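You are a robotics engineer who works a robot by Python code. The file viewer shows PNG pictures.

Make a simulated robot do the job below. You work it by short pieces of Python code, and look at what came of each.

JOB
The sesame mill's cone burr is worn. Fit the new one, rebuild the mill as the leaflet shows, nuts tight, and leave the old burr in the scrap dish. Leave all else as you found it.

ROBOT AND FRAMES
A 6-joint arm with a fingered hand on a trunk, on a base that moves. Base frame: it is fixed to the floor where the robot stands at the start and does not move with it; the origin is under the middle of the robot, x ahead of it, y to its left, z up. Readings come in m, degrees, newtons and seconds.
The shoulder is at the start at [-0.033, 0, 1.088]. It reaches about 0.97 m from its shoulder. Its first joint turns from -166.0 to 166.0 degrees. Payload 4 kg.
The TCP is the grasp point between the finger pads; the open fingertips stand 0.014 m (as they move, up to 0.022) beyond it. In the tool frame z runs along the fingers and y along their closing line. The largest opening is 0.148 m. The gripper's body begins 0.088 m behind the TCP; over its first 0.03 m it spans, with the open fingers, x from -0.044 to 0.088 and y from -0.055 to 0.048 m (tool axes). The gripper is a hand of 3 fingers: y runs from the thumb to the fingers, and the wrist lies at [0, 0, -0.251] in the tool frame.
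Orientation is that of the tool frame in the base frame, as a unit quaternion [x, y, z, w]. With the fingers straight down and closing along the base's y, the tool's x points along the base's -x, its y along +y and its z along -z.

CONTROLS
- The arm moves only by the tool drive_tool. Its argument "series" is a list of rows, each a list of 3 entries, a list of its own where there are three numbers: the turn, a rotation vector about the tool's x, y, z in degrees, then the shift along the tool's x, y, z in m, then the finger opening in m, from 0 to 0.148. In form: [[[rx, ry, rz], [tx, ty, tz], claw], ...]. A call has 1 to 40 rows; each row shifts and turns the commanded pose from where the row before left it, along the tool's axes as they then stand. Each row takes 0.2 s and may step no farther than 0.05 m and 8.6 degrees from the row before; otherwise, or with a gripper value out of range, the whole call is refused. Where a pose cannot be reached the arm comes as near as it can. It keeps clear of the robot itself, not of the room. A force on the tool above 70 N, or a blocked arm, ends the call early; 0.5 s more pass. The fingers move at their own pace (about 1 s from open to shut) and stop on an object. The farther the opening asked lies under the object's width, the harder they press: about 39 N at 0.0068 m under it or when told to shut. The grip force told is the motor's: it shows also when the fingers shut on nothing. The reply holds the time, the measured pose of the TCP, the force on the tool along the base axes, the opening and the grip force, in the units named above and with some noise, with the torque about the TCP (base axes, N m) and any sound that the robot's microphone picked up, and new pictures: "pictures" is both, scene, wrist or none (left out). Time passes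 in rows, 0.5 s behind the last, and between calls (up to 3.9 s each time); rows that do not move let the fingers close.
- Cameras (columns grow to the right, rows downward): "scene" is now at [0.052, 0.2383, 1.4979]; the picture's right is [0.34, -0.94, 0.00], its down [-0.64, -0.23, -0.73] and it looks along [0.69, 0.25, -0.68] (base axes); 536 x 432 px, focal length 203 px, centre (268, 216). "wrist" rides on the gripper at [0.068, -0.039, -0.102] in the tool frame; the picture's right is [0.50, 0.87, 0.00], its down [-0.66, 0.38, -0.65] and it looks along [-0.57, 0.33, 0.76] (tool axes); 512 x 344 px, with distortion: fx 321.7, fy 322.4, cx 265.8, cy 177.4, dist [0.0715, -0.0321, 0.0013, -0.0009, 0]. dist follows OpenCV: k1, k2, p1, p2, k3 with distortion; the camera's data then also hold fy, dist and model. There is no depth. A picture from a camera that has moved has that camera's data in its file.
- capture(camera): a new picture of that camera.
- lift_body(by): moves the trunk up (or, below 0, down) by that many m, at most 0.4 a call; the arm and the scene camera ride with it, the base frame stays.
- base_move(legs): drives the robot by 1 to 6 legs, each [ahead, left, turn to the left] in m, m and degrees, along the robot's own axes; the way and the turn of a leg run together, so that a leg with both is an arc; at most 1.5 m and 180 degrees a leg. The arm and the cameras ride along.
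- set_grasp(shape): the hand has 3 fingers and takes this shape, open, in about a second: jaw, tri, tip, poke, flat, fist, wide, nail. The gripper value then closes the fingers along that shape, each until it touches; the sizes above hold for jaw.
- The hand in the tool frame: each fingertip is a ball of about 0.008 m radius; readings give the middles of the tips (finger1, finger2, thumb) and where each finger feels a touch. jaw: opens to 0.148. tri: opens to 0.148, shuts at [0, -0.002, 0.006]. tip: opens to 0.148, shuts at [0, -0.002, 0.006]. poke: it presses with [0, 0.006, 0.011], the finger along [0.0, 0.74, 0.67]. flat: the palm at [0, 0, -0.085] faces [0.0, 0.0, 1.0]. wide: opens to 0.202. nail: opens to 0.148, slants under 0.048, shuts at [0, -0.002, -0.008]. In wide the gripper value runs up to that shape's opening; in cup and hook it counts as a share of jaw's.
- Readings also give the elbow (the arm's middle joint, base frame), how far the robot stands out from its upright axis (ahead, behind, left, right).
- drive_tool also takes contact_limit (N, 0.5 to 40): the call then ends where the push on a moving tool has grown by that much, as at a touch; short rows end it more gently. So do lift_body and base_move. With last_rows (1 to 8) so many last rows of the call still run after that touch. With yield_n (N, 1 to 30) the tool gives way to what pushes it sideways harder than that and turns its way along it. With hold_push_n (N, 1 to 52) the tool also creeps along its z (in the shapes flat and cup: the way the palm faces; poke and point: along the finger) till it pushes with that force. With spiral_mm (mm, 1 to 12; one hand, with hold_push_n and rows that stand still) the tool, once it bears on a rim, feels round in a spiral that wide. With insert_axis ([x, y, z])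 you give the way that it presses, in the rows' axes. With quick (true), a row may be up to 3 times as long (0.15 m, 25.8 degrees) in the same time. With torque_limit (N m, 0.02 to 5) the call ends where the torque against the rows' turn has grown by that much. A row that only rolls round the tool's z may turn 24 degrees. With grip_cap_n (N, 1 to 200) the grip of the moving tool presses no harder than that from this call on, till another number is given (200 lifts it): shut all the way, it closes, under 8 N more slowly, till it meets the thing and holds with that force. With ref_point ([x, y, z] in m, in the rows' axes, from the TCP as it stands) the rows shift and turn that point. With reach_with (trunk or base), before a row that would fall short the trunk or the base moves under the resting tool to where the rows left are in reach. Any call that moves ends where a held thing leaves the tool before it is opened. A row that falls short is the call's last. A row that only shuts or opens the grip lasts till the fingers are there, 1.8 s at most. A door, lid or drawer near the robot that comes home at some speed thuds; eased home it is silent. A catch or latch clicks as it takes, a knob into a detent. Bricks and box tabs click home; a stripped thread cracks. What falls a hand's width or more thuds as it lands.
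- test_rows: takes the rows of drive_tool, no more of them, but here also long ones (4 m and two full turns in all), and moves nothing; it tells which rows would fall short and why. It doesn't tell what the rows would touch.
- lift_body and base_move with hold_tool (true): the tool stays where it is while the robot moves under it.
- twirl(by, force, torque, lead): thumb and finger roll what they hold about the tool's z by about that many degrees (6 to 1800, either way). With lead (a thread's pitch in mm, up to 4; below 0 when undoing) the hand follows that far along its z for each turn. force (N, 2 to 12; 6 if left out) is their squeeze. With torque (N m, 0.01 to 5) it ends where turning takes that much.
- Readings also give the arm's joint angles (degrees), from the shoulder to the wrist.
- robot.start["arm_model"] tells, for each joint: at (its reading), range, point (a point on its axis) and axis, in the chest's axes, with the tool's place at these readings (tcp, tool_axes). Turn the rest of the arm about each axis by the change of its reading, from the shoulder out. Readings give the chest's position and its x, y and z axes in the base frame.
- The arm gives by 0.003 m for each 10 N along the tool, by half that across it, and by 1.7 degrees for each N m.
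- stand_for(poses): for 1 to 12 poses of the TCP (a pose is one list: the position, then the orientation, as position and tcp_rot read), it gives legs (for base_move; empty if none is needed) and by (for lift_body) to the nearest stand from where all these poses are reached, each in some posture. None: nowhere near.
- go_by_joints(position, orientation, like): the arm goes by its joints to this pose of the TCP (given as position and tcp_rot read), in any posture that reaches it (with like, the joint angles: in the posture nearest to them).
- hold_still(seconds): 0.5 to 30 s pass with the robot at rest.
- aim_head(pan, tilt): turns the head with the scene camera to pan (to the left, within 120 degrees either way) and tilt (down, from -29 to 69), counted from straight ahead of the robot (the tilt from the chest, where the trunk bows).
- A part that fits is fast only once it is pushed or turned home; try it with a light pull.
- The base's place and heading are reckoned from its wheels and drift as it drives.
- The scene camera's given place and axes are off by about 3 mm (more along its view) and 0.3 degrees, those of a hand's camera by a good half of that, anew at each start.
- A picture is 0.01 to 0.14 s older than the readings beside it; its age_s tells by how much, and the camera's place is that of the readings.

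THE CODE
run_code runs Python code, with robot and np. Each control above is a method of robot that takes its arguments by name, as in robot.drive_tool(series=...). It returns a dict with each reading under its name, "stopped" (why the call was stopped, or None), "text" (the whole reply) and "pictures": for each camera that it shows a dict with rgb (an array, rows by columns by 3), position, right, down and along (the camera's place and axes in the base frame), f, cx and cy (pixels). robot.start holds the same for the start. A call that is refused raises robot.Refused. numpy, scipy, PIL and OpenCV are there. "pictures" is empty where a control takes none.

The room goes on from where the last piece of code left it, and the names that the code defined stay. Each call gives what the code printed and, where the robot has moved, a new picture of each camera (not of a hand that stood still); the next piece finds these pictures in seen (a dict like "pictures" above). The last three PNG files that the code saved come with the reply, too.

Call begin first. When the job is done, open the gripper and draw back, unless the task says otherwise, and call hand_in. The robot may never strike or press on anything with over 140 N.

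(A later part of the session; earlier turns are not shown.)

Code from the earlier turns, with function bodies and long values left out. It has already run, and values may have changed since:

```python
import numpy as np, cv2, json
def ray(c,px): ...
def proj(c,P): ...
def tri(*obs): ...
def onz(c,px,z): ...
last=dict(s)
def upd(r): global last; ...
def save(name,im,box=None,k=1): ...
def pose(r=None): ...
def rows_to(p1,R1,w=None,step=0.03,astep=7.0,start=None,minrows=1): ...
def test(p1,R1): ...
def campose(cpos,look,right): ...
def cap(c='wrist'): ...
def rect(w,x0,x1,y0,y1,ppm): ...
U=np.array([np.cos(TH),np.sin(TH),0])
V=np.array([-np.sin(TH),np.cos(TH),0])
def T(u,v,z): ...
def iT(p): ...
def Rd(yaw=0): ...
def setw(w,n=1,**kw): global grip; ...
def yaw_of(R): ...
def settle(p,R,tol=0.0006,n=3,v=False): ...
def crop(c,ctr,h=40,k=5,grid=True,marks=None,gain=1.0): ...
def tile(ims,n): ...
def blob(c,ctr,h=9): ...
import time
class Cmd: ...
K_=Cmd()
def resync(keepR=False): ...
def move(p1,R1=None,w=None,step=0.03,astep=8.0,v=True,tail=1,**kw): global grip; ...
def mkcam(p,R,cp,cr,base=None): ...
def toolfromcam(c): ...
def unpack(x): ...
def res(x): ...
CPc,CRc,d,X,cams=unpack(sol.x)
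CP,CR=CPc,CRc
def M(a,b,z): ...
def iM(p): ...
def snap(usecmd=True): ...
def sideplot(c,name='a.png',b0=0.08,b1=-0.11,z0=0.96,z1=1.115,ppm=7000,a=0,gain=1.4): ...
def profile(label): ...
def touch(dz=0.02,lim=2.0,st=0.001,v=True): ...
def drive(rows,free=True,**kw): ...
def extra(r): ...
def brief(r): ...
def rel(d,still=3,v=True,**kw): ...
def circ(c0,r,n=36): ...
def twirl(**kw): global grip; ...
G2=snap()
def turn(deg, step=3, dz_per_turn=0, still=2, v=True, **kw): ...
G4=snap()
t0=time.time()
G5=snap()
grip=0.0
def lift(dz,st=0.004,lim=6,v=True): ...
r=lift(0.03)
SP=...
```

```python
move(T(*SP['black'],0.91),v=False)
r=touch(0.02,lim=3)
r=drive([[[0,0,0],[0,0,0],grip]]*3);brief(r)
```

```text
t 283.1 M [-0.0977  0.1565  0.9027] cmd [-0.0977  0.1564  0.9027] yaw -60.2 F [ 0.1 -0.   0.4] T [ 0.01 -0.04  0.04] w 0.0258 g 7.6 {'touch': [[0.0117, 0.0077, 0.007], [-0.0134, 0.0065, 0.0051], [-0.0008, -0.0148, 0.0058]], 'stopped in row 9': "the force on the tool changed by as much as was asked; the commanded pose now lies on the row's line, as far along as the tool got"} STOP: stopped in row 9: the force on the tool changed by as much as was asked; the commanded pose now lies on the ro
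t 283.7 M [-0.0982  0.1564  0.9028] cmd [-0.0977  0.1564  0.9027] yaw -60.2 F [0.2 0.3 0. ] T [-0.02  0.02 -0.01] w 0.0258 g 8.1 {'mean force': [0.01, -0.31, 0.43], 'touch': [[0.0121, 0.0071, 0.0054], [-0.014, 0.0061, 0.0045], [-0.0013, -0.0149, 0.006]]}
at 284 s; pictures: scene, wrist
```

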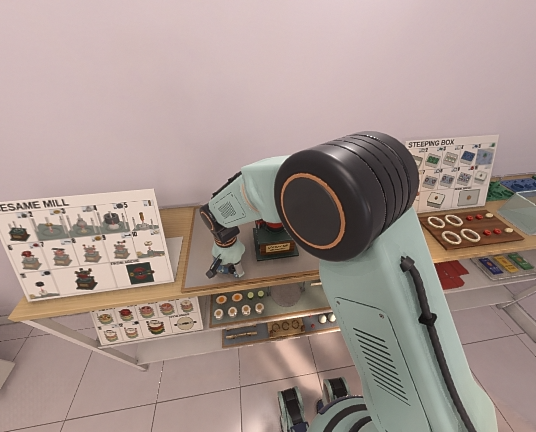

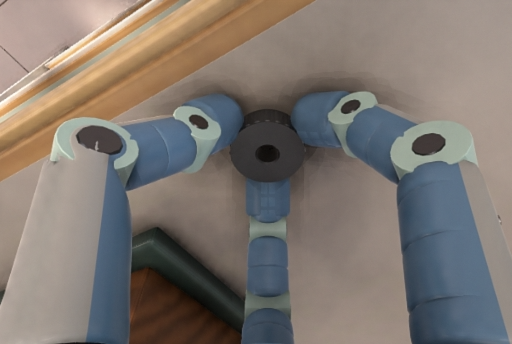

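```python
def extra(r):
    return {k:v for k,v in r.items() if not k.startswith('stopped') and k not in('text','pictures','clock','position','tcp_rot','contact_force','ft_torque','gripper_width','grip_force','shape','fingertips','joint angles','elbow','trunk travel left (down, up)','robot x, y, heading','stands out','chest position','chest axes','head pan, tilt',"joints allow a turn about the tool's z of")}
PARK={}
def release(w,steps=4):
    global grip
    w0=last['gripper_width']
    ws=np.linspace(w0+0.003,w,steps)
    r=drive([[[0,0,0],[0,0,0],float(x)] for x in ws]+[[[0,0,0],[0,0,0],w]],free=False);grip=w;brief(r);return r
PARK['black']=(K_.p.copy(),K_.R)
release(0.044)
Pb=snap()
lift(0.03,st=0.01);Pb2=snap()
move(T(*SP['black'],1.15),v=False);move(M(0,0,1.14),v=False);move(M(0,0,1.11),tail=2)
G6=snap()
mk=np.vstack([proj(G6,circ(M(0,0,1.086),0.0143)),proj(G6,circ(M(0,0,1.097),0.003,12))])
save('a.png',np.hstack([crop(Pb,(268,140),70,4),crop(Pb2,(268,120),70,4),crop(G6,(268,125),70,4,marks=mk)]))
```

```text
t 285.7 M [-0.0981  0.1564  0.9029] cmd [-0.0977  0.1564  0.9027] yaw -60.2 F [ 1.  -0.6  0.6] T [ 0.02 -0.03  0.03] w 0.0436 g 0.0 {'mean force': [0.18, 0.08, 0.44]} 
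t 287.5 M [-0.0967  0.1575  0.9324] cmd [-0.0975  0.1566  0.9326] yaw -60.2 F [0.6 0.3 0. ] T [0.02 0.02 0.  ] w 0.0437 g 0.1 {'mean force': [-0.36, -0.15, 0.35]} 
t 292.5 M [0.0005 0.0009 1.1118] cmd [0.0001 0.0001 1.1102] yaw -60.2 F [ 0.1 -0.3 -0.6] T [ 0.    0.   -0.01] w 0.0438 g 0.1 {'mean force': [-0.19, 0.2, -0.34]}
at 293 s; pictures: scene, wrist, a.png
```

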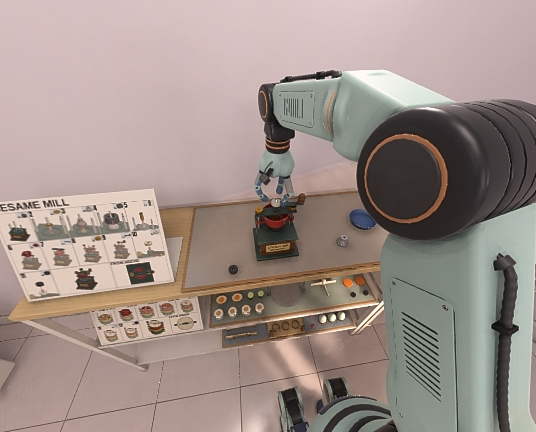

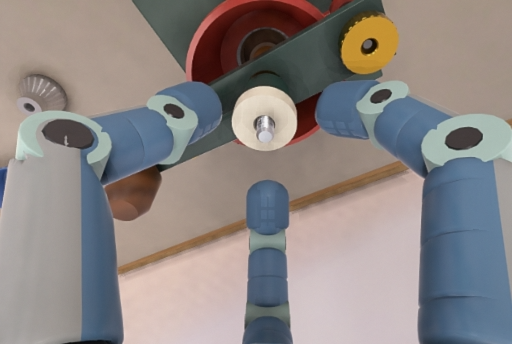

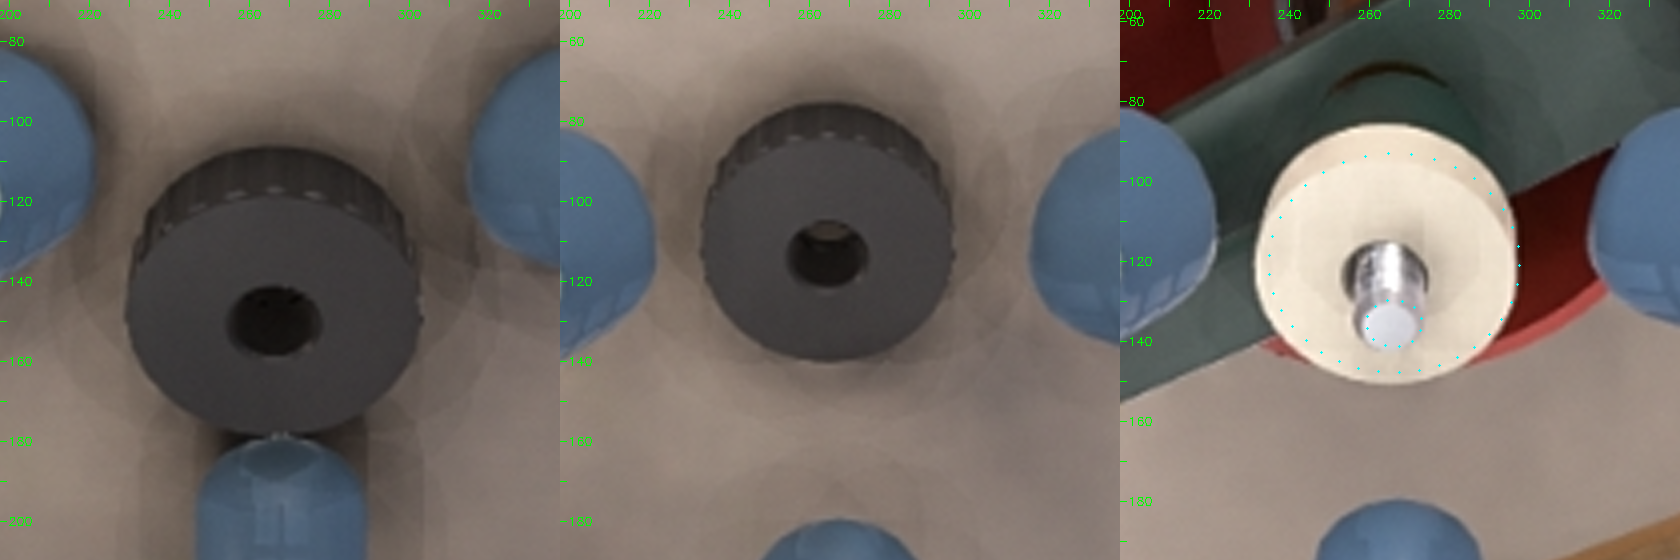

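```python
def close(cap=8,n=3):
    r=setw(0.0,n,grip_cap_n=cap,free=False);brief(r);return r
def goto(p,R=None,zsafe=1.15,above=0.0,v=True):
    if K_.p[2]<zsafe-0.002: move([*K_.p[:2],zsafe],v=False,tail=0)
    move([p[0],p[1],max(zsafe,p[2]+above)],R,v=False,tail=0)
    return move([p[0],p[1],p[2]+above],R,v=v,tail=2)
move(M(0,-0.0003,1.091),step=0.005,contact_limit=5,tail=2)
close(8)
H0=snap()
r=lift(0.03,st=0.003,lim=5)
H1=snap()
save('a.png',np.hstack([crop(H0,(268,140),70,5),crop(H1,(268,140),70,5)]))
```

```text
t 293.9 M [-0.0011  0.0001  1.0911] cmd [-0.0001 -0.0003  1.091 ] yaw -60.2 F [-0.3  1.3 -0.4] T [ 0.02 -0.02  0.03] w 0.0438 g 0.1 {'mean force': [0.18, 0.16, 0.19]} 
t 295.3 M [-0.0011  0.0001  1.0912] cmd [-0.0001 -0.0003  1.091 ] yaw -60.2 F [-0.7 -1.1 -0.2] T [-0.01  0.03  0.  ] w 0.0241 g 5.6 {'mean force': [-0.17, 0.11, 0.21], 'touch': [[0.0119, 0.0086, 0.0062], [-0.0134, 0.0074, 0.0062], [-0.0013, -0.0132, 0.0061]]} 
t 298.2 M [0.0003 0.0005 1.121 ] cmd [-0.0001 -0.0002  1.121 ] yaw -60.2 F [-0.9  0.1 -0.2] T [ 0.01 -0.03 -0.02] w 0.0252 g 7.9 {'mean force': [-0.01, -0.42, 0.11], 'touch': [[0.011, 0.0092, 0.0061], [-0.014, 0.0073, 0.0051], [-0.0008, -0.0132, 0.005]]}
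at 298 s; pictures: scene, wrist, a.png
```

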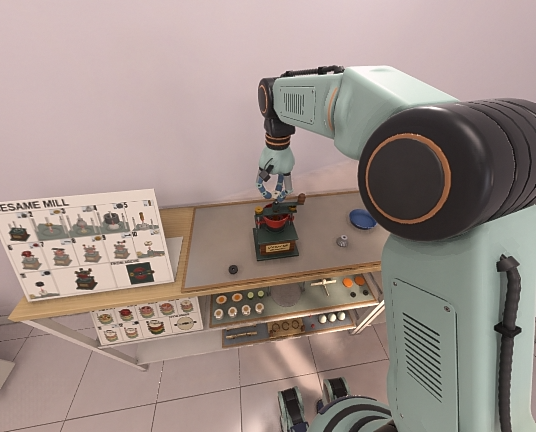

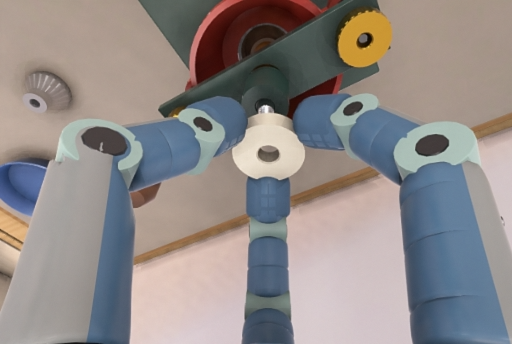

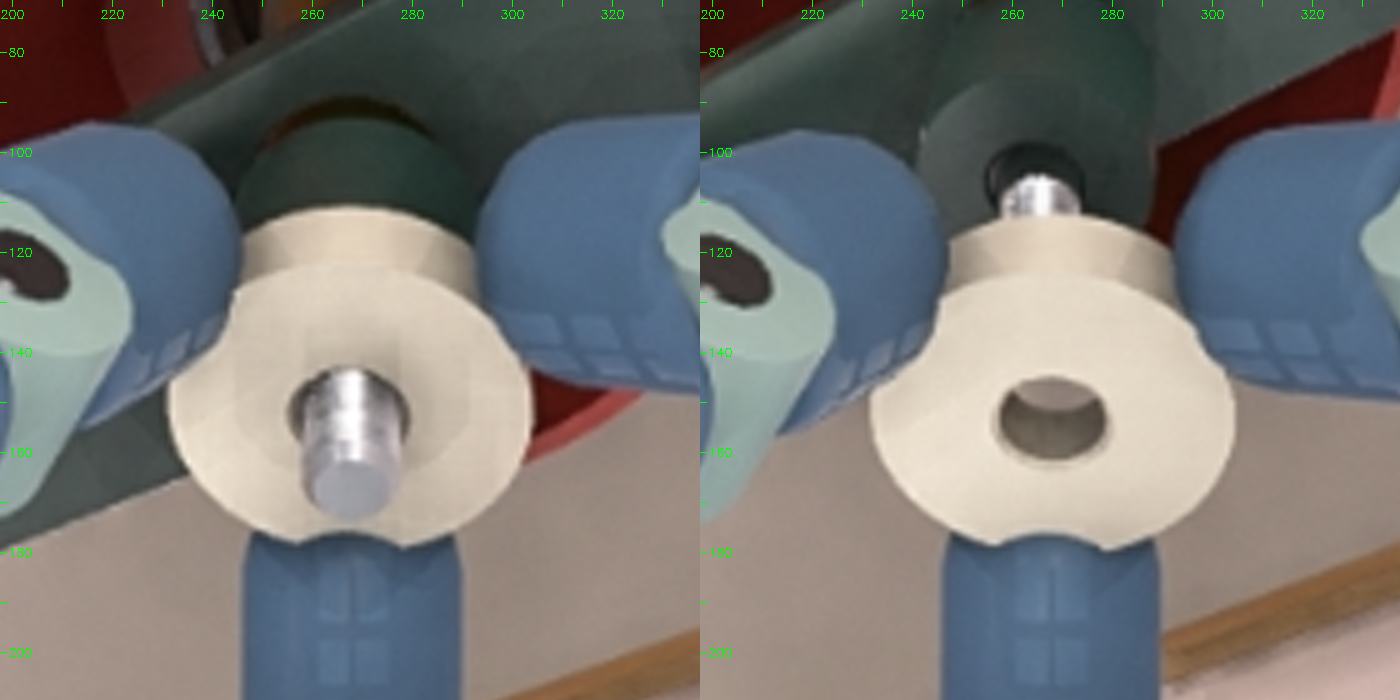

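```python
def park(name,R,zexp,wopen,lim=3,up=0.03):
    goto(T(*SP[name],zexp+0.012),R)
    r=touch(0.024,lim=lim)
    if not r['stopped']: print('NO TOUCH');return
    rel([0,0,-0.0005],still=2)
    PARK[name]=(K_.p.copy(),K_.R);release(wopen)
    a=snap();lift(up,st=0.01);b=snap();return a,b
Pw=park('white',Rd(-60),0.902,0.044)
goto(M(0,0,1.105),Rd(-61))
G7=snap()
mk=np.vstack([proj(G7,circ(M(0,0,1.077),0.0115)),proj(G7,circ(M(0,0,1.097),0.003,12))])
save('a.png',np.hstack([crop(Pw[0],(268,140),70,4),crop(Pw[1],(268,120),70,4),crop(G7,(268,125),70,4,marks=mk,gain=1.6)]))
```

```text
t 302.8 M [0.0509 0.165  0.9168] cmd [0.0521 0.1645 0.9142] yaw -59.8 F [-0.3  0.8 -0.5] T [ 0.   -0.02 -0.01] w 0.0251 g 7.9 {'mean force': [0.74, -0.03, -0.86], 'touch': [[0.0106, 0.0092, 0.0064], [-0.0134, 0.0084, 0.0041], [-0.0011, -0.0135, 0.0053]]} 
t 306.4 M [0.051  0.165  0.9022] cmd [0.0521 0.1645 0.9022] yaw -59.8 F [-0.  -0.4  1.6] T [-0.02 -0.02 -0.02] w 0.0254 g 8.1 {'touch': [[0.0112, 0.0089, 0.0062], [-0.0139, 0.0084, 0.0052], [-0.0014, -0.0134, 0.0051]]} STOP: stopped in row 16: the force on the tool changed by as much as was asked; the commanded pose now lies on the r
t 307.1 M [0.051  0.165  0.9021] cmd [0.0521 0.1645 0.9017] yaw -59.8 F [ 0.7 -0.1  2.9] T [0.02 0.02 0.03] w 0.0254 g 8.2 {'mean force': [-0.26, -0.01, 2.13], 'touch': [[0.0124, 0.009, 0.0065], [-0.0138, 0.0074, 0.0066], [-0.0001, -0.0141, 0.0075]]} 
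t 309.0 M [0.0513 0.1649 0.9002] cmd [0.0521 0.1645 0.9017] yaw -59.8 F [-1.   0.3  0.4] T [-0.   -0.01  0.  ] w 0.0426 g 0.0 {'mean force': [0.1, -0.14, 2.53]} 
t 310.9 M [0.0521 0.1636 0.9314] cmd [0.0521 0.1643 0.9316] yaw -59.8 F [-0.8  0.1 -0.7] T [0.03 0.   0.  ] w 0.0438 g 0.0 {'mean force': [-0.08, -0.36, 0.3]} 
t 315.8 M [0.0006 0.0028 1.1068] cmd [0.0001 0.0004 1.1052] yaw -60.8 F [ 0.6 -0.4 -0.3] T [-0.01  0.    0.  ] w 0.0437 g 0.1 {'mean force': [0.6, -0.19, -0.41]}
at 316 s; pictures: scene, wrist, a.png
```

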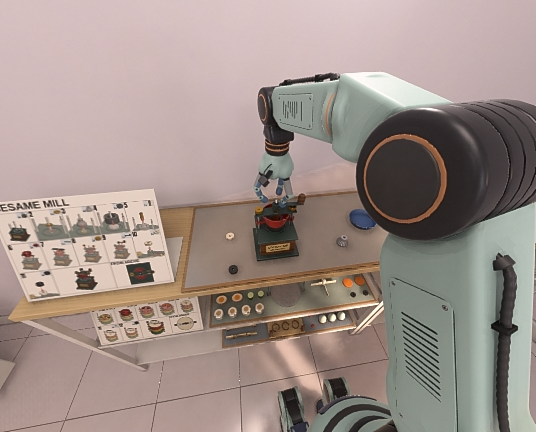

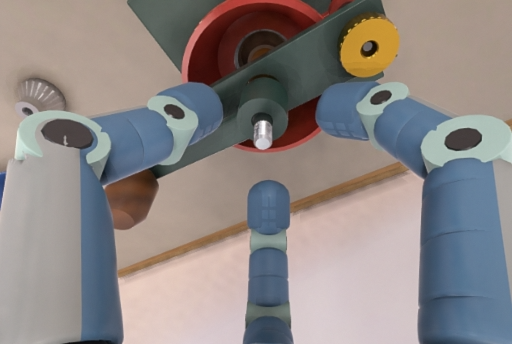

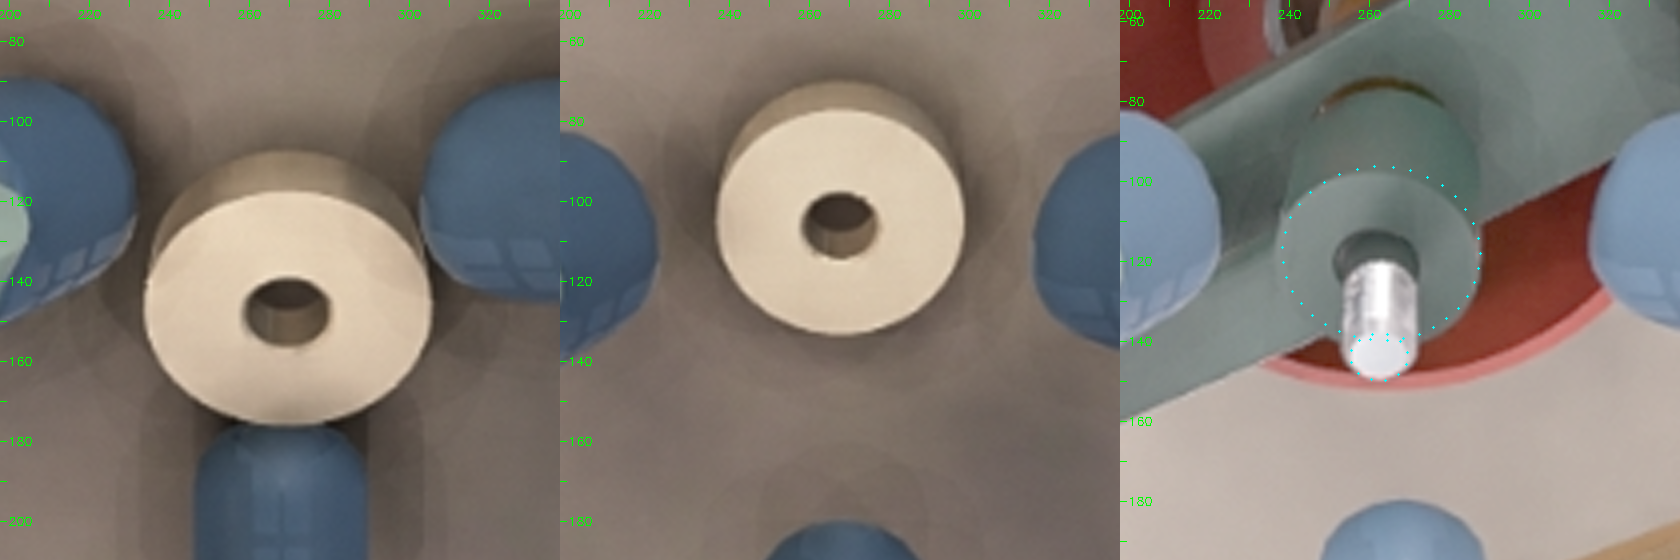

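```python
CP=CPc+np.array([0,0,-0.0008])
TIP=M(0,0,1.0978)
def visfix(c,px,P,apply=True):
    # where the tool really is, from a known point P seen at pixel px (height and turn as commanded)
    cc=mkcam(np.array([*c['cp'][:2],0.5*(c['cp'][2]+c['p'][2])]),c['R'],CP,CR)
    X=onz(cc,px,P[2]);err=P-X
    print('tool is off its tracked place by (u,v)',iT(err)[:2])
    if apply: K_.p=K_.p+err;K_.n=16
    return err
visfix(G7,(262.7,144.2),TIP)
setw(0.032,2)
move(M(0,-0.0003,1.095),v=False);move(M(0,-0.0003,1.0745),step=0.004,contact_limit=5,tail=2)
close(15)
H2=snap()
r=lift(0.012,st=0.003,lim=6)
H3=snap()
save('a.png',np.hstack([crop(H2,(268,150),80,4,gain=1.5),crop(H3,(268,150),80,4,gain=1.5)]))
```

```text
tool is off its tracked place by (u,v) [0.0008 0.0015]
t 319.5 M [-0.003  -0.0009  1.0757] cmd [-0.0002 -0.0003  1.0746] yaw -60.8 F [0.2 0.3 0.2] T [-0.01 -0.04  0.  ] w 0.031 g 0.1 {'mean force': [-0.15, 0.52, 0.3]} 
t 321.1 M [-0.0028 -0.0005  1.0752] cmd [-0.0002 -0.0003  1.0746] yaw -60.8 F [ 0.4  0.4 -0.3] T [ 0.05 -0.02  0.  ] w 0.0179 g 15.0 {'mean force': [0.31, 0.24, -0.13], 'touch': [[0.0111, 0.0067, 0.0059], [-0.0107, 0.0068, 0.0061], [-0.0008, -0.0086, 0.0055]]} 
t 322.7 M [-0.0028 -0.0016  1.0865] cmd [-0.0003 -0.0004  1.0866] yaw -60.8 F [-2.4  0.7 -2.5] T [ 0.01 -0.    0.  ] w 0.018 g 15.0 {'mean force': [-1.51, -0.14, -2.12], 'touch': [[0.0113, 0.0068, 0.0058], [-0.0114, 0.0059, 0.0062], [-0.001, -0.0092, 0.005]]}
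at 323 s; pictures: scene, wrist, a.png
```

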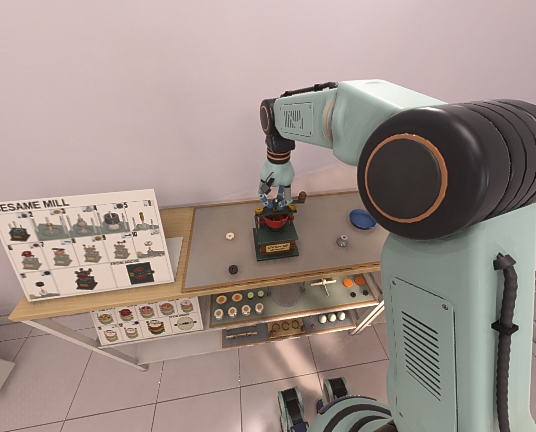

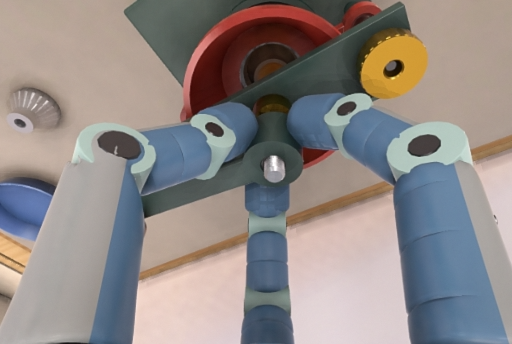

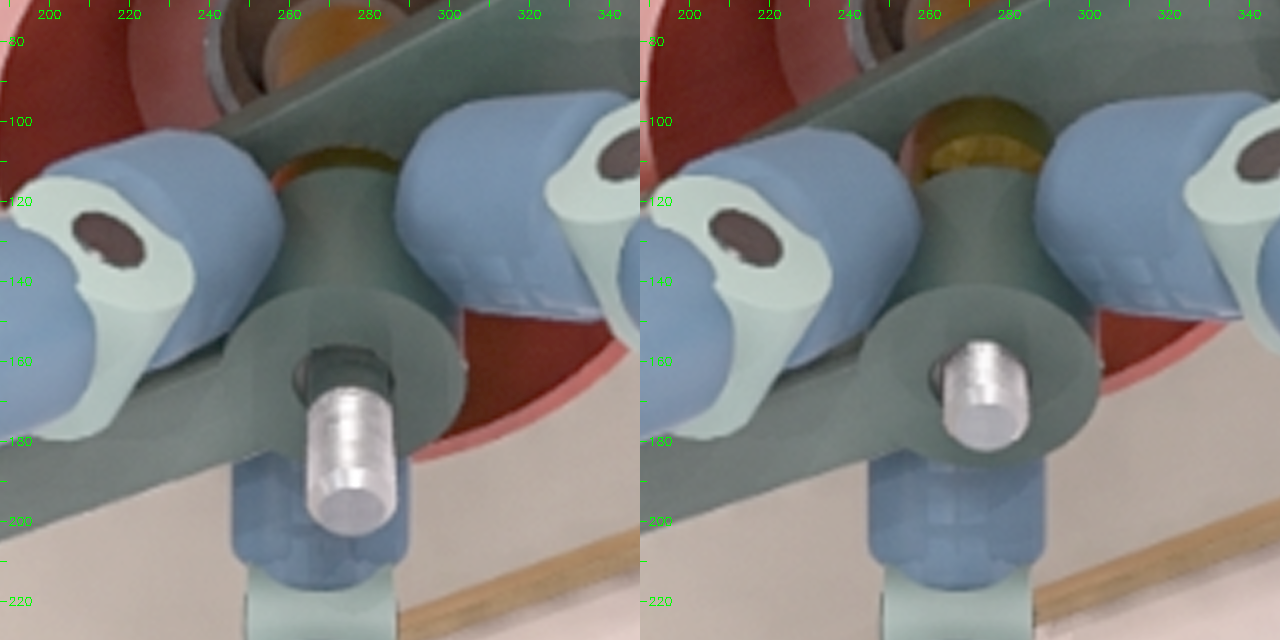

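```python
rel([0.0008,0.0003,0.002],still=2)
r=lift(0.04,st=0.003,lim=6)
H4=snap()
move([*K_.p[:2],1.16],tail=3)
H5=snap()
save('a.png',np.hstack([crop(H4,(268,150),80,4,gain=1.5),crop(H5,(268,150),80,4,gain=1.5)]))
```

```text
t 323.6 M [-0.0017 -0.0024  1.0874] cmd [ 0.0004 -0.0001  1.0886] yaw -60.8 F [-3.3 -0.  -3.3] T [ 0.01 -0.    0.  ] w 0.018 g 14.3 {'mean force': [-3.45, -0.58, -3.26], 'touch': [[0.01, 0.0073, 0.0059], [-0.0106, 0.0051, 0.0056], [-0.0005, -0.0084, 0.0051]]} 
t 327.0 M [-0.0012 -0.0029  1.1265] cmd [ 0.0003 -0.0003  1.1284] yaw -60.8 F [ 0.1  0.2 -1.3] T [ 0.06  0.03 -0.02] w 0.018 g 15.1 {'mean force': [-0.27, 0.1, -1.33], 'touch': [[0.0095, 0.008, 0.0063], [-0.0113, 0.0062, 0.0059], [-0.0009, -0.0085, 0.0049]]} 
t 328.5 M [ 0.001  -0.0019  1.1612] cmd [ 0.0004 -0.0004  1.1601] yaw -60.8 F [-0.3 -0.  -1.7] T [ 0.1  -0.   -0.01] w 0.0174 g 15.3 {'mean force': [-0.11, 0.1, -1.04], 'touch': [[0.0101, 0.0079, 0.0056], [-0.0111, 0.0067, 0.0055], [-0.0016, -0.0073, 0.0047]]}
at 328 s; pictures: scene, wrist, a.png
```

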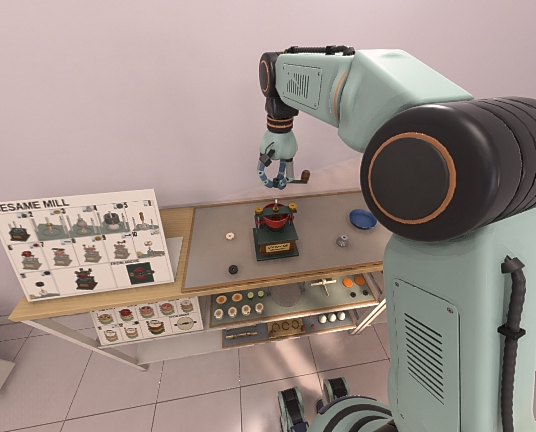

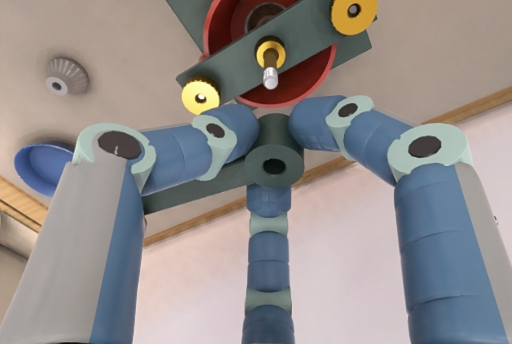

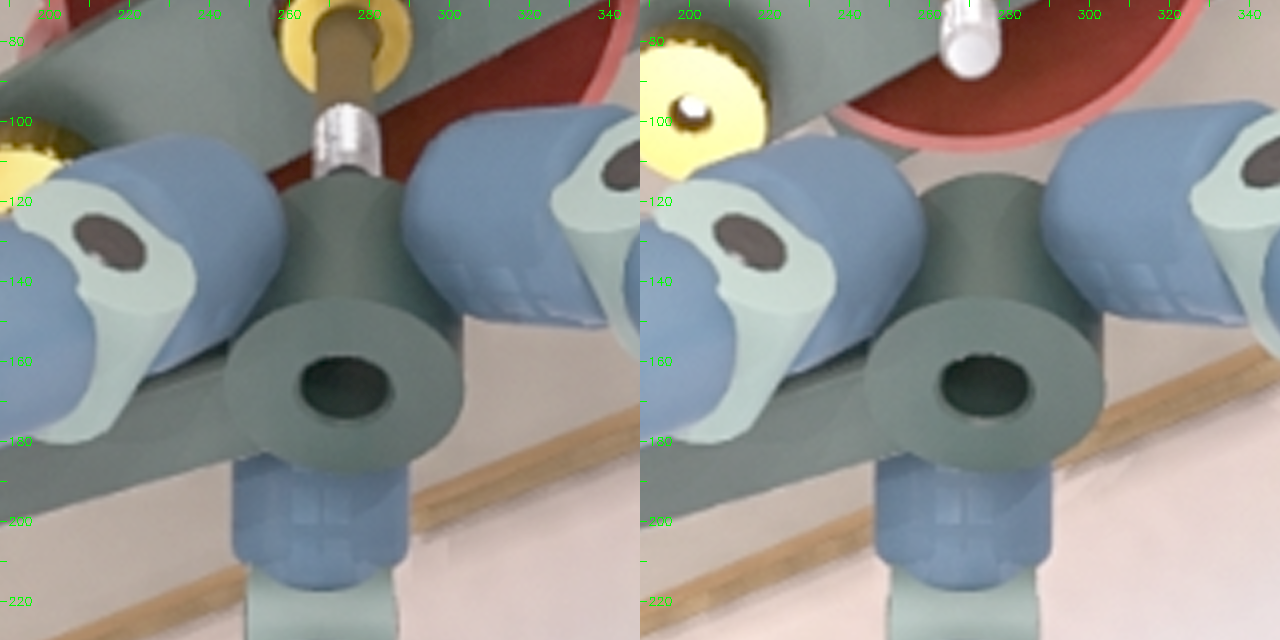

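```python
X,e=tri((cams[9],(172,217)),(cams[10],(158,124)),(cams[13],(231,47)),(cams[6],(452,94)),(cams[7],(336,139)));print('knob',iM(X),e)
Xb=onz(Pb,(266,150.2),0.886+0.013);Xb2=onz(Pb2,(267,113.5),0.899);print('black nut',iT(Xb),iT(Xb2))
kn=iT(X)[:2]-iT(M(0,0,0))[:2]
hubc=iT((Xb+Xb2)/2)[:2]-kn-np.array([0.0013,0.0021]);print(hubc)
SP['crank']=tuple(hubc)
goto(T(*hubc,0.93),Rd(-61),zsafe=1.16)
H6=snap()
upd(robot.aim_head(pan=0,tilt=60));sc=cap('scene')
save('a.png',crop(sc,proj(sc,T(0.555,0.44,0.9))[0],50,8,gain=1.3))
```

```text
knob [ 0.0004 -0.0807  1.095 ] [0.0014, 0.0011, 0.0022, 0.0013, 0.0017]
black nut [0.5547 0.3944 0.899 ] [0.5552 0.3956 0.899 ]
[0.5548 0.4737]
t 333.3 M [-0.0978  0.2335  0.927 ] cmd [-0.0993  0.2351  0.9298] yaw -60.8 F [-0.3 -1.2 -0.6] T [ 0.06 -0.02 -0.01] w 0.0175 g 14.8 {'mean force': [-0.12, 0.22, -1.22], 'touch': [[0.0113, 0.0079, 0.0068], [-0.0106, 0.0066, 0.0062], [-0.001, -0.0073, 0.0051]]}
at 334 s; pictures: scene, wrist, a.png
```

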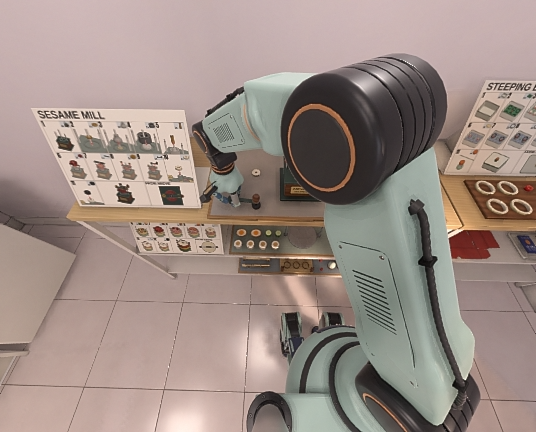

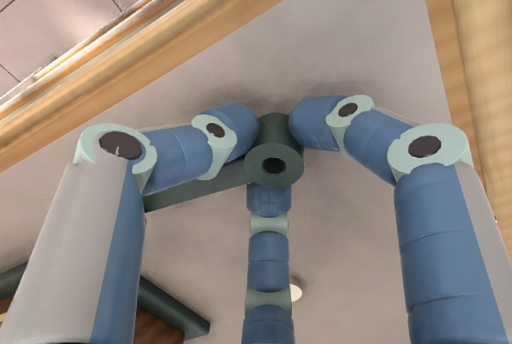

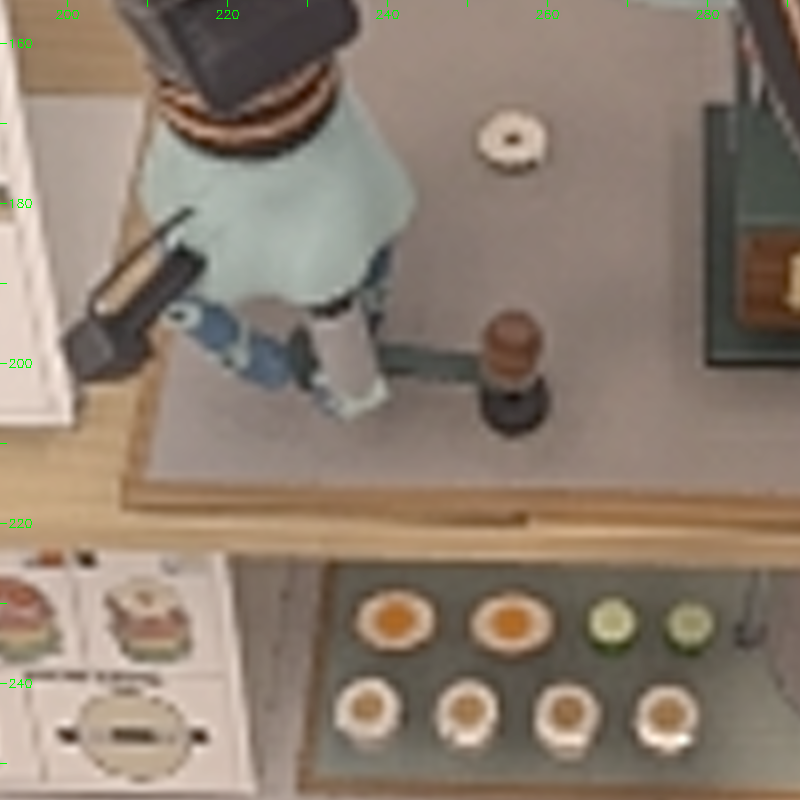

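```python
zt=H6['p'][2]+0.0025
a1=onz(H6,(190,200.3),zt-0.003);a2=onz(H6,(250,183),zt-0.002);hc=onz(H6,(273.7,166.3),zt)
d=iT(a1-a2);print(iT(a1),iT(a2),iT(hc),np.degrees(np.arctan2(d[1],d[0])), 'knob at',iT(hc)[:2]+0.08*d[:2]/np.linalg.norm(d[:2]))
move(T(*hubc,0.912),v=False)
r=touch(0.015,lim=3.5)
r=drive([[[0,0,0],[0,0,0],grip]]*3);brief(r)
```

```text
[0.5602 0.4293 0.9281] [0.5645 0.4588 0.9291] [0.5603 0.4729 0.9311] -98.29258496624807 knob at [0.5488 0.3937]
t 338.4 M [-0.1005  0.234   0.9022] cmd [-0.0993  0.235   0.9022] yaw -60.8 F [ 0.2 -0.7  0.9] T [ 0.04 -0.01  0.02] w 0.0179 g 15.0 {'touch': [[0.0116, 0.0083, 0.007], [-0.0112, 0.0071, 0.005], [-0.0015, -0.0077, 0.0052]]} STOP: stopped in row 13: the force on the tool changed by as much as was asked; the commanded pose now lies on the r
t 339.5 M [-0.1005  0.234   0.9022] cmd [-0.0993  0.235   0.9022] yaw -60.8 F [ 0.  -0.6  0. ] T [0.   0.01 0.  ] w 0.0179 g 15.3 {'mean force': [-0.28, -0.14, 0.55], 'touch': [[0.0107, 0.0078, 0.0057], [-0.0106, 0.0073, 0.0045], [-0.0009, -0.0082, 0.0052]]}
at 339 s; pictures: scene, wrist
```

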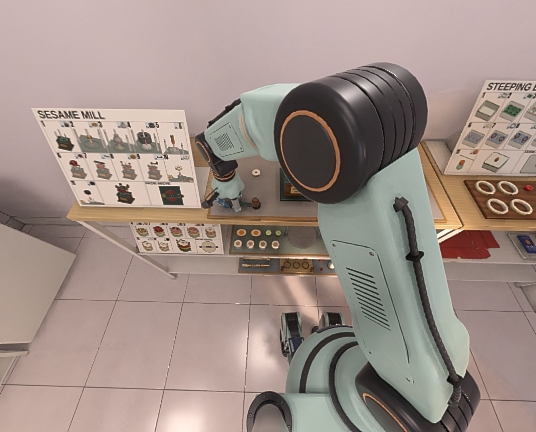

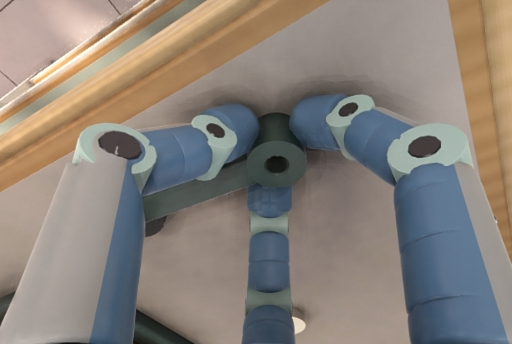

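```python
PARK['crank']=(K_.p.copy(),K_.R)
release(0.032);a=snap();lift(0.04,st=0.008);b=snap()
move(T(0.53,0.46,0.99),Rd(-30),w=0.1);c=snap()
save('a.png',np.hstack([a['rgb'],b['rgb'],c['rgb']]))
```

```text
t 341.3 M [-0.1003  0.234   0.9022] cmd [-0.0993  0.235   0.9022] yaw -60.8 F [-0.1 -0.2  0.3] T [-0.    0.03 -0.01] w 0.0326 g 0.1 {'mean force': [0.03, -0.06, 0.4]} 
t 343.5 M [-0.1001  0.2343  0.9419] cmd [-0.0995  0.2349  0.9421] yaw -60.8 F [-0.2  0.4 -0.4] T [ 0.    0.01 -0.01] w 0.0326 g 0.1 {'mean force': [0.07, 0.3, 0.11]} 
t 344.8 M [-0.1254  0.2193  0.9913] cmd [-0.1241  0.2208  0.9902] yaw -30.1 F [ 0.1 -0.3  0. ] T [ 0.01  0.01 -0.01] w 0.0993 g 0.0
at 345 s; pictures: scene, wrist, a.png
```

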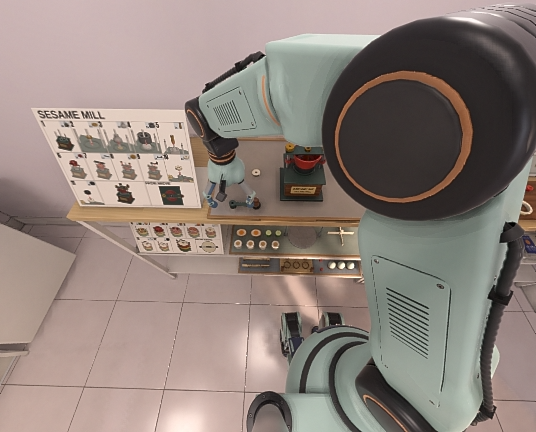

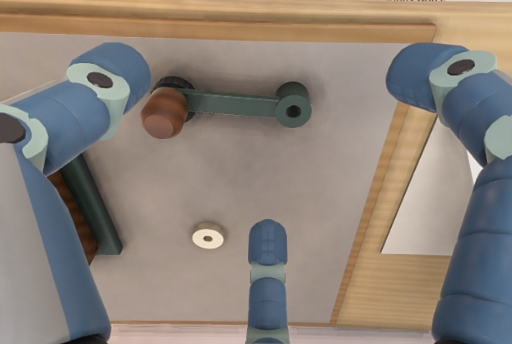

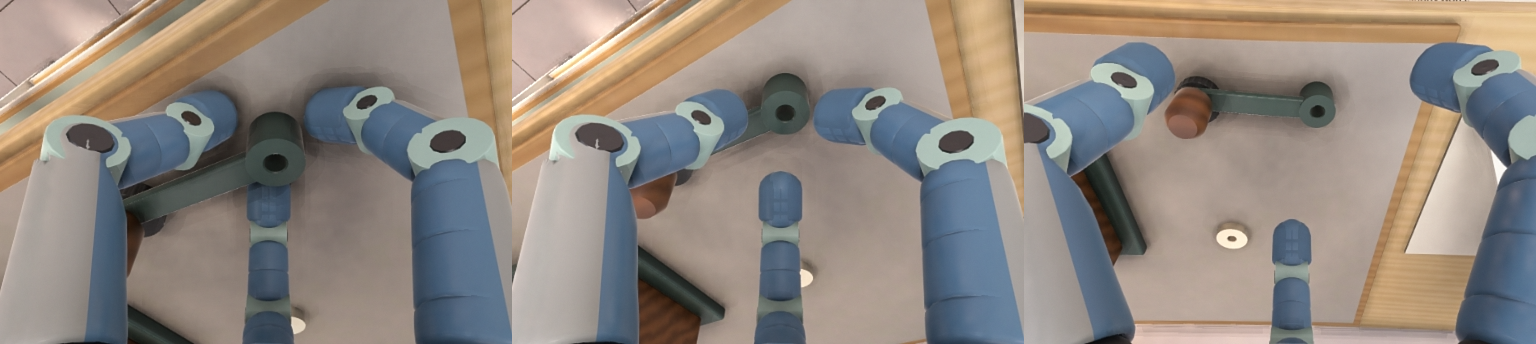

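```python
from scipy import ndimage as ndi
def rectify(c,P,half=0.03,ppm=8000):
    n=int(half*ppm);g=np.arange(-n,n+1)/ppm
    A,B=np.meshgrid(g,g)   # columns: -v (right), rows: -u (down)
    Q=np.array(P)+(-A.reshape(-1,1))*V+(-B.reshape(-1,1))*U
    uv=proj(c,Q).reshape(*A.shape,2).astype(np.float32)
    return cv2.remap(c['rgb'],uv[...,0],uv[...,1],cv2.INTER_CUBIC),n
def fitcirc(c,P,radii,search=0.004,ppm=8000,arc=None,show=True,fit_r=False,gain=1.4,cap=6):
    """centre of level circles (known radii) at the height of P; arc=(a0,a1) degrees from the direction away from the camera"""
    im,n=rectify(c,P,max(radii)+search+0.004,ppm)
    f=ndi.gaussian_filter(255*(im/255.)**(1/1.5),(2,2,0));gy,gx=np.gradient(f,axis=(0,1))
    aw=iT(P-c['position']);a0=np.arctan2(-aw[0],-aw[1])
    def score(dx,dy,dr=0):
        s_=0
        for k,r_ in enumerate(radii):
            lo,hi=(arc[k] if arc and arc[k] else (-180,180))
            t=a0+np.radians(np.linspace(lo,hi,72));rr=(r_+(dr if k==0 else 0))*ppm
            x=n+dx[...,None]+rr*np.cos(t);y=n+dy[...,None]+rr*np.sin(t);tot=0
            for ch in range(3):
                tot=tot+(ndi.map_coordinates(gx[...,ch],[y,x],order=1)*np.cos(t)+ndi.map_coordinates(gy[...,ch],[y,x],order=1)*np.sin(t))**2
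            s_=s_+np.log1p(np.sqrt(tot)/cap*3).mean(-1)
        return s_
    g=np.arange(-search*ppm,search*ppm+1,2.);DX,DY=np.meshgrid(g,g);best=None
    for dr in (np.arange(-0.0012,0.00121,0.0003) if fit_r else [0]):
        S=score(DX,DY,dr);i=np.argmax(S)
        if best is None or S.flat[i]>best[0]: best=(S.flat[i],DX.flat[i],DY.flat[i],dr)
    g=np.arange(-3,3.1,0.5);DX,DY=np.meshgrid(best[1]+g,best[2]+g);b0=best
    for dr in (b0[3]+np.arange(-0.0002,0.00021,0.0001) if fit_r else [0]):
        S=score(DX,DY,dr);i=np.argmax(S)
        if S.flat[i]>=best[0]: best=(S.flat[i],DX.flat[i],DY.flat[i],dr)
    sc_,dx,dy,dr=best;X=np.array(P)-dx/ppm*V-dy/ppm*U
    o=(255*(im/255.)**(1/gain)).astype(np.uint8)
    for k,r_ in enumerate(radii):
        for t in np.linspace(0,2*np.pi,24,endpoint=False):
            rr=(r_+(dr if k==0 else 0))*ppm;cv2.circle(o,(int(round(n+dx+rr*np.cos(t))),int(round(n+dy+rr*np.sin(t)))),1,(0,255,255),-1)
    cv2.drawMarker(o,(n,n),(255,0,0),cv2.MARKER_CROSS,12,1)
    SHOW.append(cv2.resize(o,(400,400)))
    if fit_r: print('radius',round(radii[0]+dr,4),'score',round(sc_,2))
    return X
SHOW=[]
def flush(name='a.png',n=4):
    global SHOW
    if SHOW: save(name,tile(SHOW[-12:],min(n,len(SHOW[-12:]))))
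    SHOW=[]
def look(P,radii,**kw):
    """returns the circle's centre minus the tool's place (base axes), and the snapshot"""
    c=snap();X=fitcirc(c,P,radii,**kw);return X-c['p'],c
setw(0.034,1)
NL=M(0,0.054,1.0638);NR=M(0,-0.054,1.0638)
goto(NL+[0,0,0.05],Rd(-61),zsafe=1.14)
d,c=look(NL,[0.0124,0.0036],fit_r=True);print(iM(c['p']+d),iT(d))
d,_=look(NR,[0.0124,0.0036],fit_r=True);print(iM(c['p']+d),iT(d))
d,_=look(TIP,[0.003],fit_r=True);print(iM(c['p']+d),iT(d))
flush()
```

```text
t 350.7 M [-0.0002  0.0516  1.1154] cmd [-0.      0.0537  1.114 ] yaw -61.0 F [ 0.2 -0.3  0.2] T [-0.04 -0.01 -0.02] w 0.0338 g 0.1 {'mean force': [-0.02, 0.1, -0.35]} 
radius 0.0127 score 4.42
[-0.0006  0.0552  1.0638] [-0.0007  0.0026 -0.0509]
radius 0.0135 score 1.62
[-0.0044 -0.0537  1.0638] [-0.0066 -0.1062 -0.0509]
radius 0.003 score 2.13
[-0.0005  0.0015  1.0978] [-0.0016 -0.051  -0.0169]
at 351 s; pictures: scene, wrist, a.png
```

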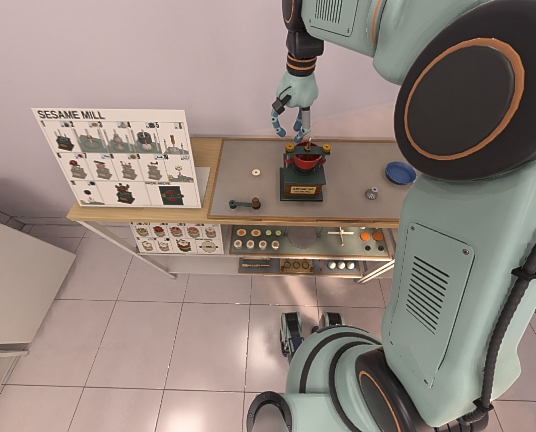

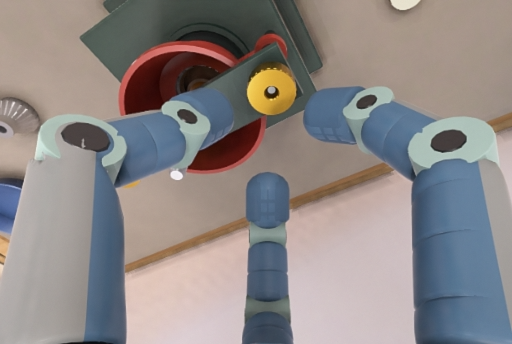

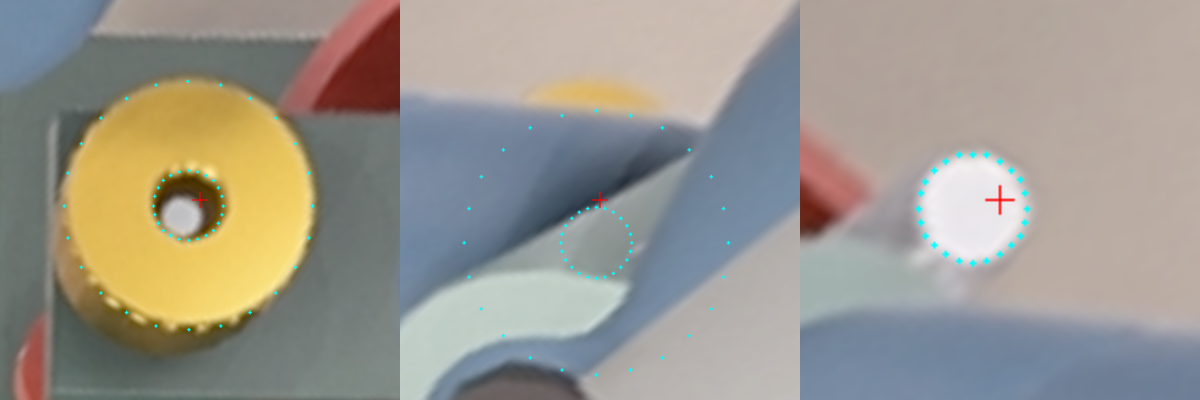

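```python
NUTR=[0.0125,0.0037];NUTA=[(-100,100),None]
def snapc():
    """snapshot posed at the tracked command (for measurements relative to the hand)"""
    c=dict(robot.capture(camera='wrist')['pictures']['wrist'])
    o=mkcam(K_.p,K_.R,CP,CR);o['rgb']=c['rgb'];o['p']=K_.p.copy();o['R']=K_.R;o['cp']=K_.p.copy();return o
def yawto(y,still=1,v=False,step=20):
    d=(y-yaw_of(K_.R)+180)%360-180
    return turn(d,step=step,still=still,v=v)
def stereo(P,radii,yaws,**kw):
    obs_=[]
    for y in yaws:
        yawto(y);c=snapc();X=fitcirc(c,P,radii,**kw);obs_.append((c,proj(c,X)[0]))
    X,e=tri(*obs_);print('seen at',iM(X),'res',e,'rel. to tool',iT(X-K_.p));return X
def nudge(d,still=2,v=False):
    return rel([d[0],d[1],d[2] if len(d)>2 else 0],still=still,v=v)
def servo(P,radii,tol=0.0004,n=4,off=(0,0),**kw):
    for i in range(n):
        c=snapc();X=fitcirc(c,P,radii,**kw);e=iT(X-K_.p)[:2]-np.array(off);print(' offset mm',(e*1000).round(2))
        if np.linalg.norm(e)<tol or i==n-1: break
        nudge(e*0.85);P=np.array([*(K_.p+T(*off,0))[:2],P[2]])
    return e
move(NL+[0,0,0.020],v=False);move(NL+[0,0,0.0045],step=0.004,contact_limit=5,tail=2)
X=stereo(NL,NUTR,(-26,-96),arc=NUTA)
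servo(X,NUTR,arc=NUTA)
flush()
```

```text
t 352.9 M [-0.0002  0.0542  1.0682] cmd [-0.      0.054   1.0683] yaw -61.0 F [-0.6 -0.9  0.1] T [0.   0.01 0.  ] w 0.0338 g 0.0 {'mean force': [-0.37, 0.23, 0.24]} 
seen at [0.0004 0.0543 1.0639] res [0.0003, 0.0003] rel. to tool [ 0.0004  0.0003 -0.0044]
 offset mm [0.63 0.12]
 offset mm [0.38 0.81]
 offset mm [0.31 0.88]
 offset mm [-0.69 -0.19]
at 357 s; pictures: scene, wrist, a.png
```

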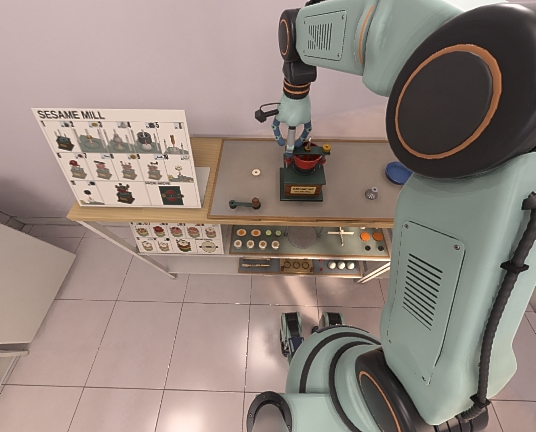

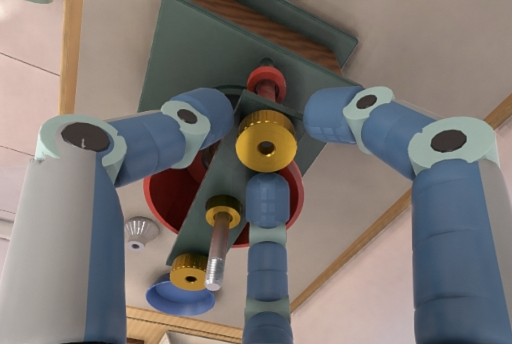

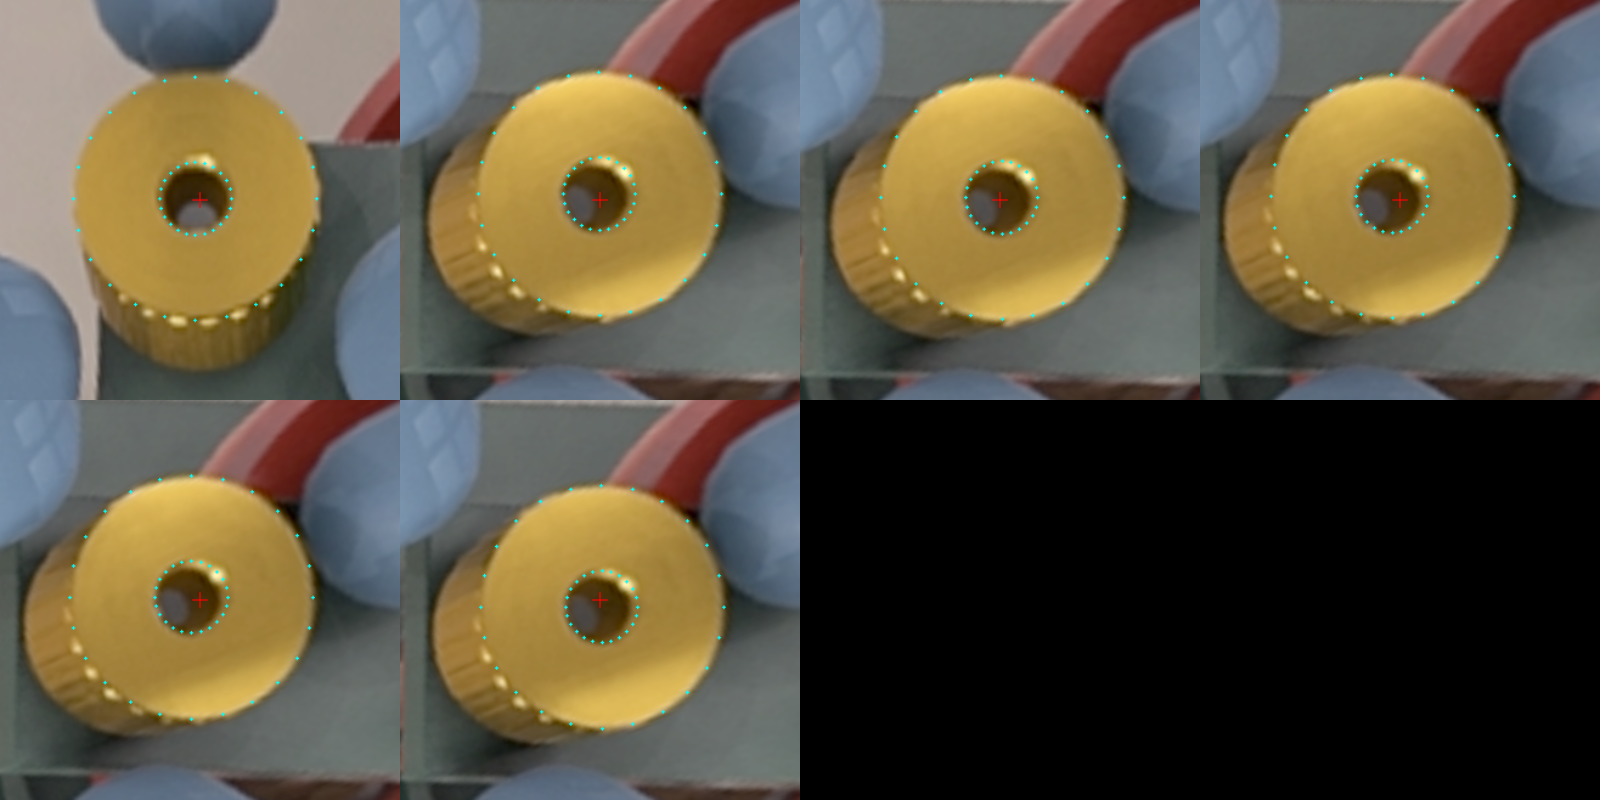

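```python
close(20)
for i in range(10):
    r=turn(1.5,still=1,v=False,torque_limit=0.8);print(round(yaw_of(pose()[1]),1),iT(r['contact_force']).round(1),r['ft_torque'],r['grip_force'],r['stopped'])
    if r['stopped']: break
c=snapc();fitcirc(c,NL,NUTR,arc=NUTA);flush()
```

```text
t 358.5 M [0.0011 0.054  1.0673] cmd [0.0011 0.0556 1.0683] yaw -96.1 F [ 1.  -0.5  0.1] T [ 0.   -0.03 -0.04] w 0.0223 g 14.1 {'mean force': [0.63, -0.19, 0.22], 'touch': [[0.0102, 0.0056, 0.0052], [-0.0093, 0.006, 0.005], [0.0014, -0.013, 0.0048]]} 
-94.5 [ 2.5 -2.6 -0.8] [-0.03, -0.02, -0.02] 19.8 None
-93.1 [ 1.8 -2.8  0.5] [-0.07, -0.01, -0.05] 19.9 None
-91.7 [ 1.  -2.3  0. ] [-0.03, 0.03, -0.03] 19.9 None
-90.1 [-0.2 -2.8 -0.5] [-0.03, 0.0, -0.02] 19.9 None
-88.7 [ 1.2 -1.9 -0.1] [-0.02, -0.03, -0.04] 20.4 None
-87.2 [ 0.5 -2.9  0.3] [-0.03, 0.0, -0.01] 20.0 None
-85.7 [ 0.6 -3.   0.1] [-0.02, 0.0, -0.08] 20.8 None
-84.3 [ 0.9 -3.2 -0.2] [0.01, -0.02, -0.07] 20.3 None
-82.8 [ 0.8 -2.1 -0.4] [-0.02, -0.04, -0.05] 20.2 None
-81.3 [ 0.5 -1.6  0.5] [0.0, 0.03, -0.09] 14.1 None
at 364 s; pictures: scene, wrist, a.png
```

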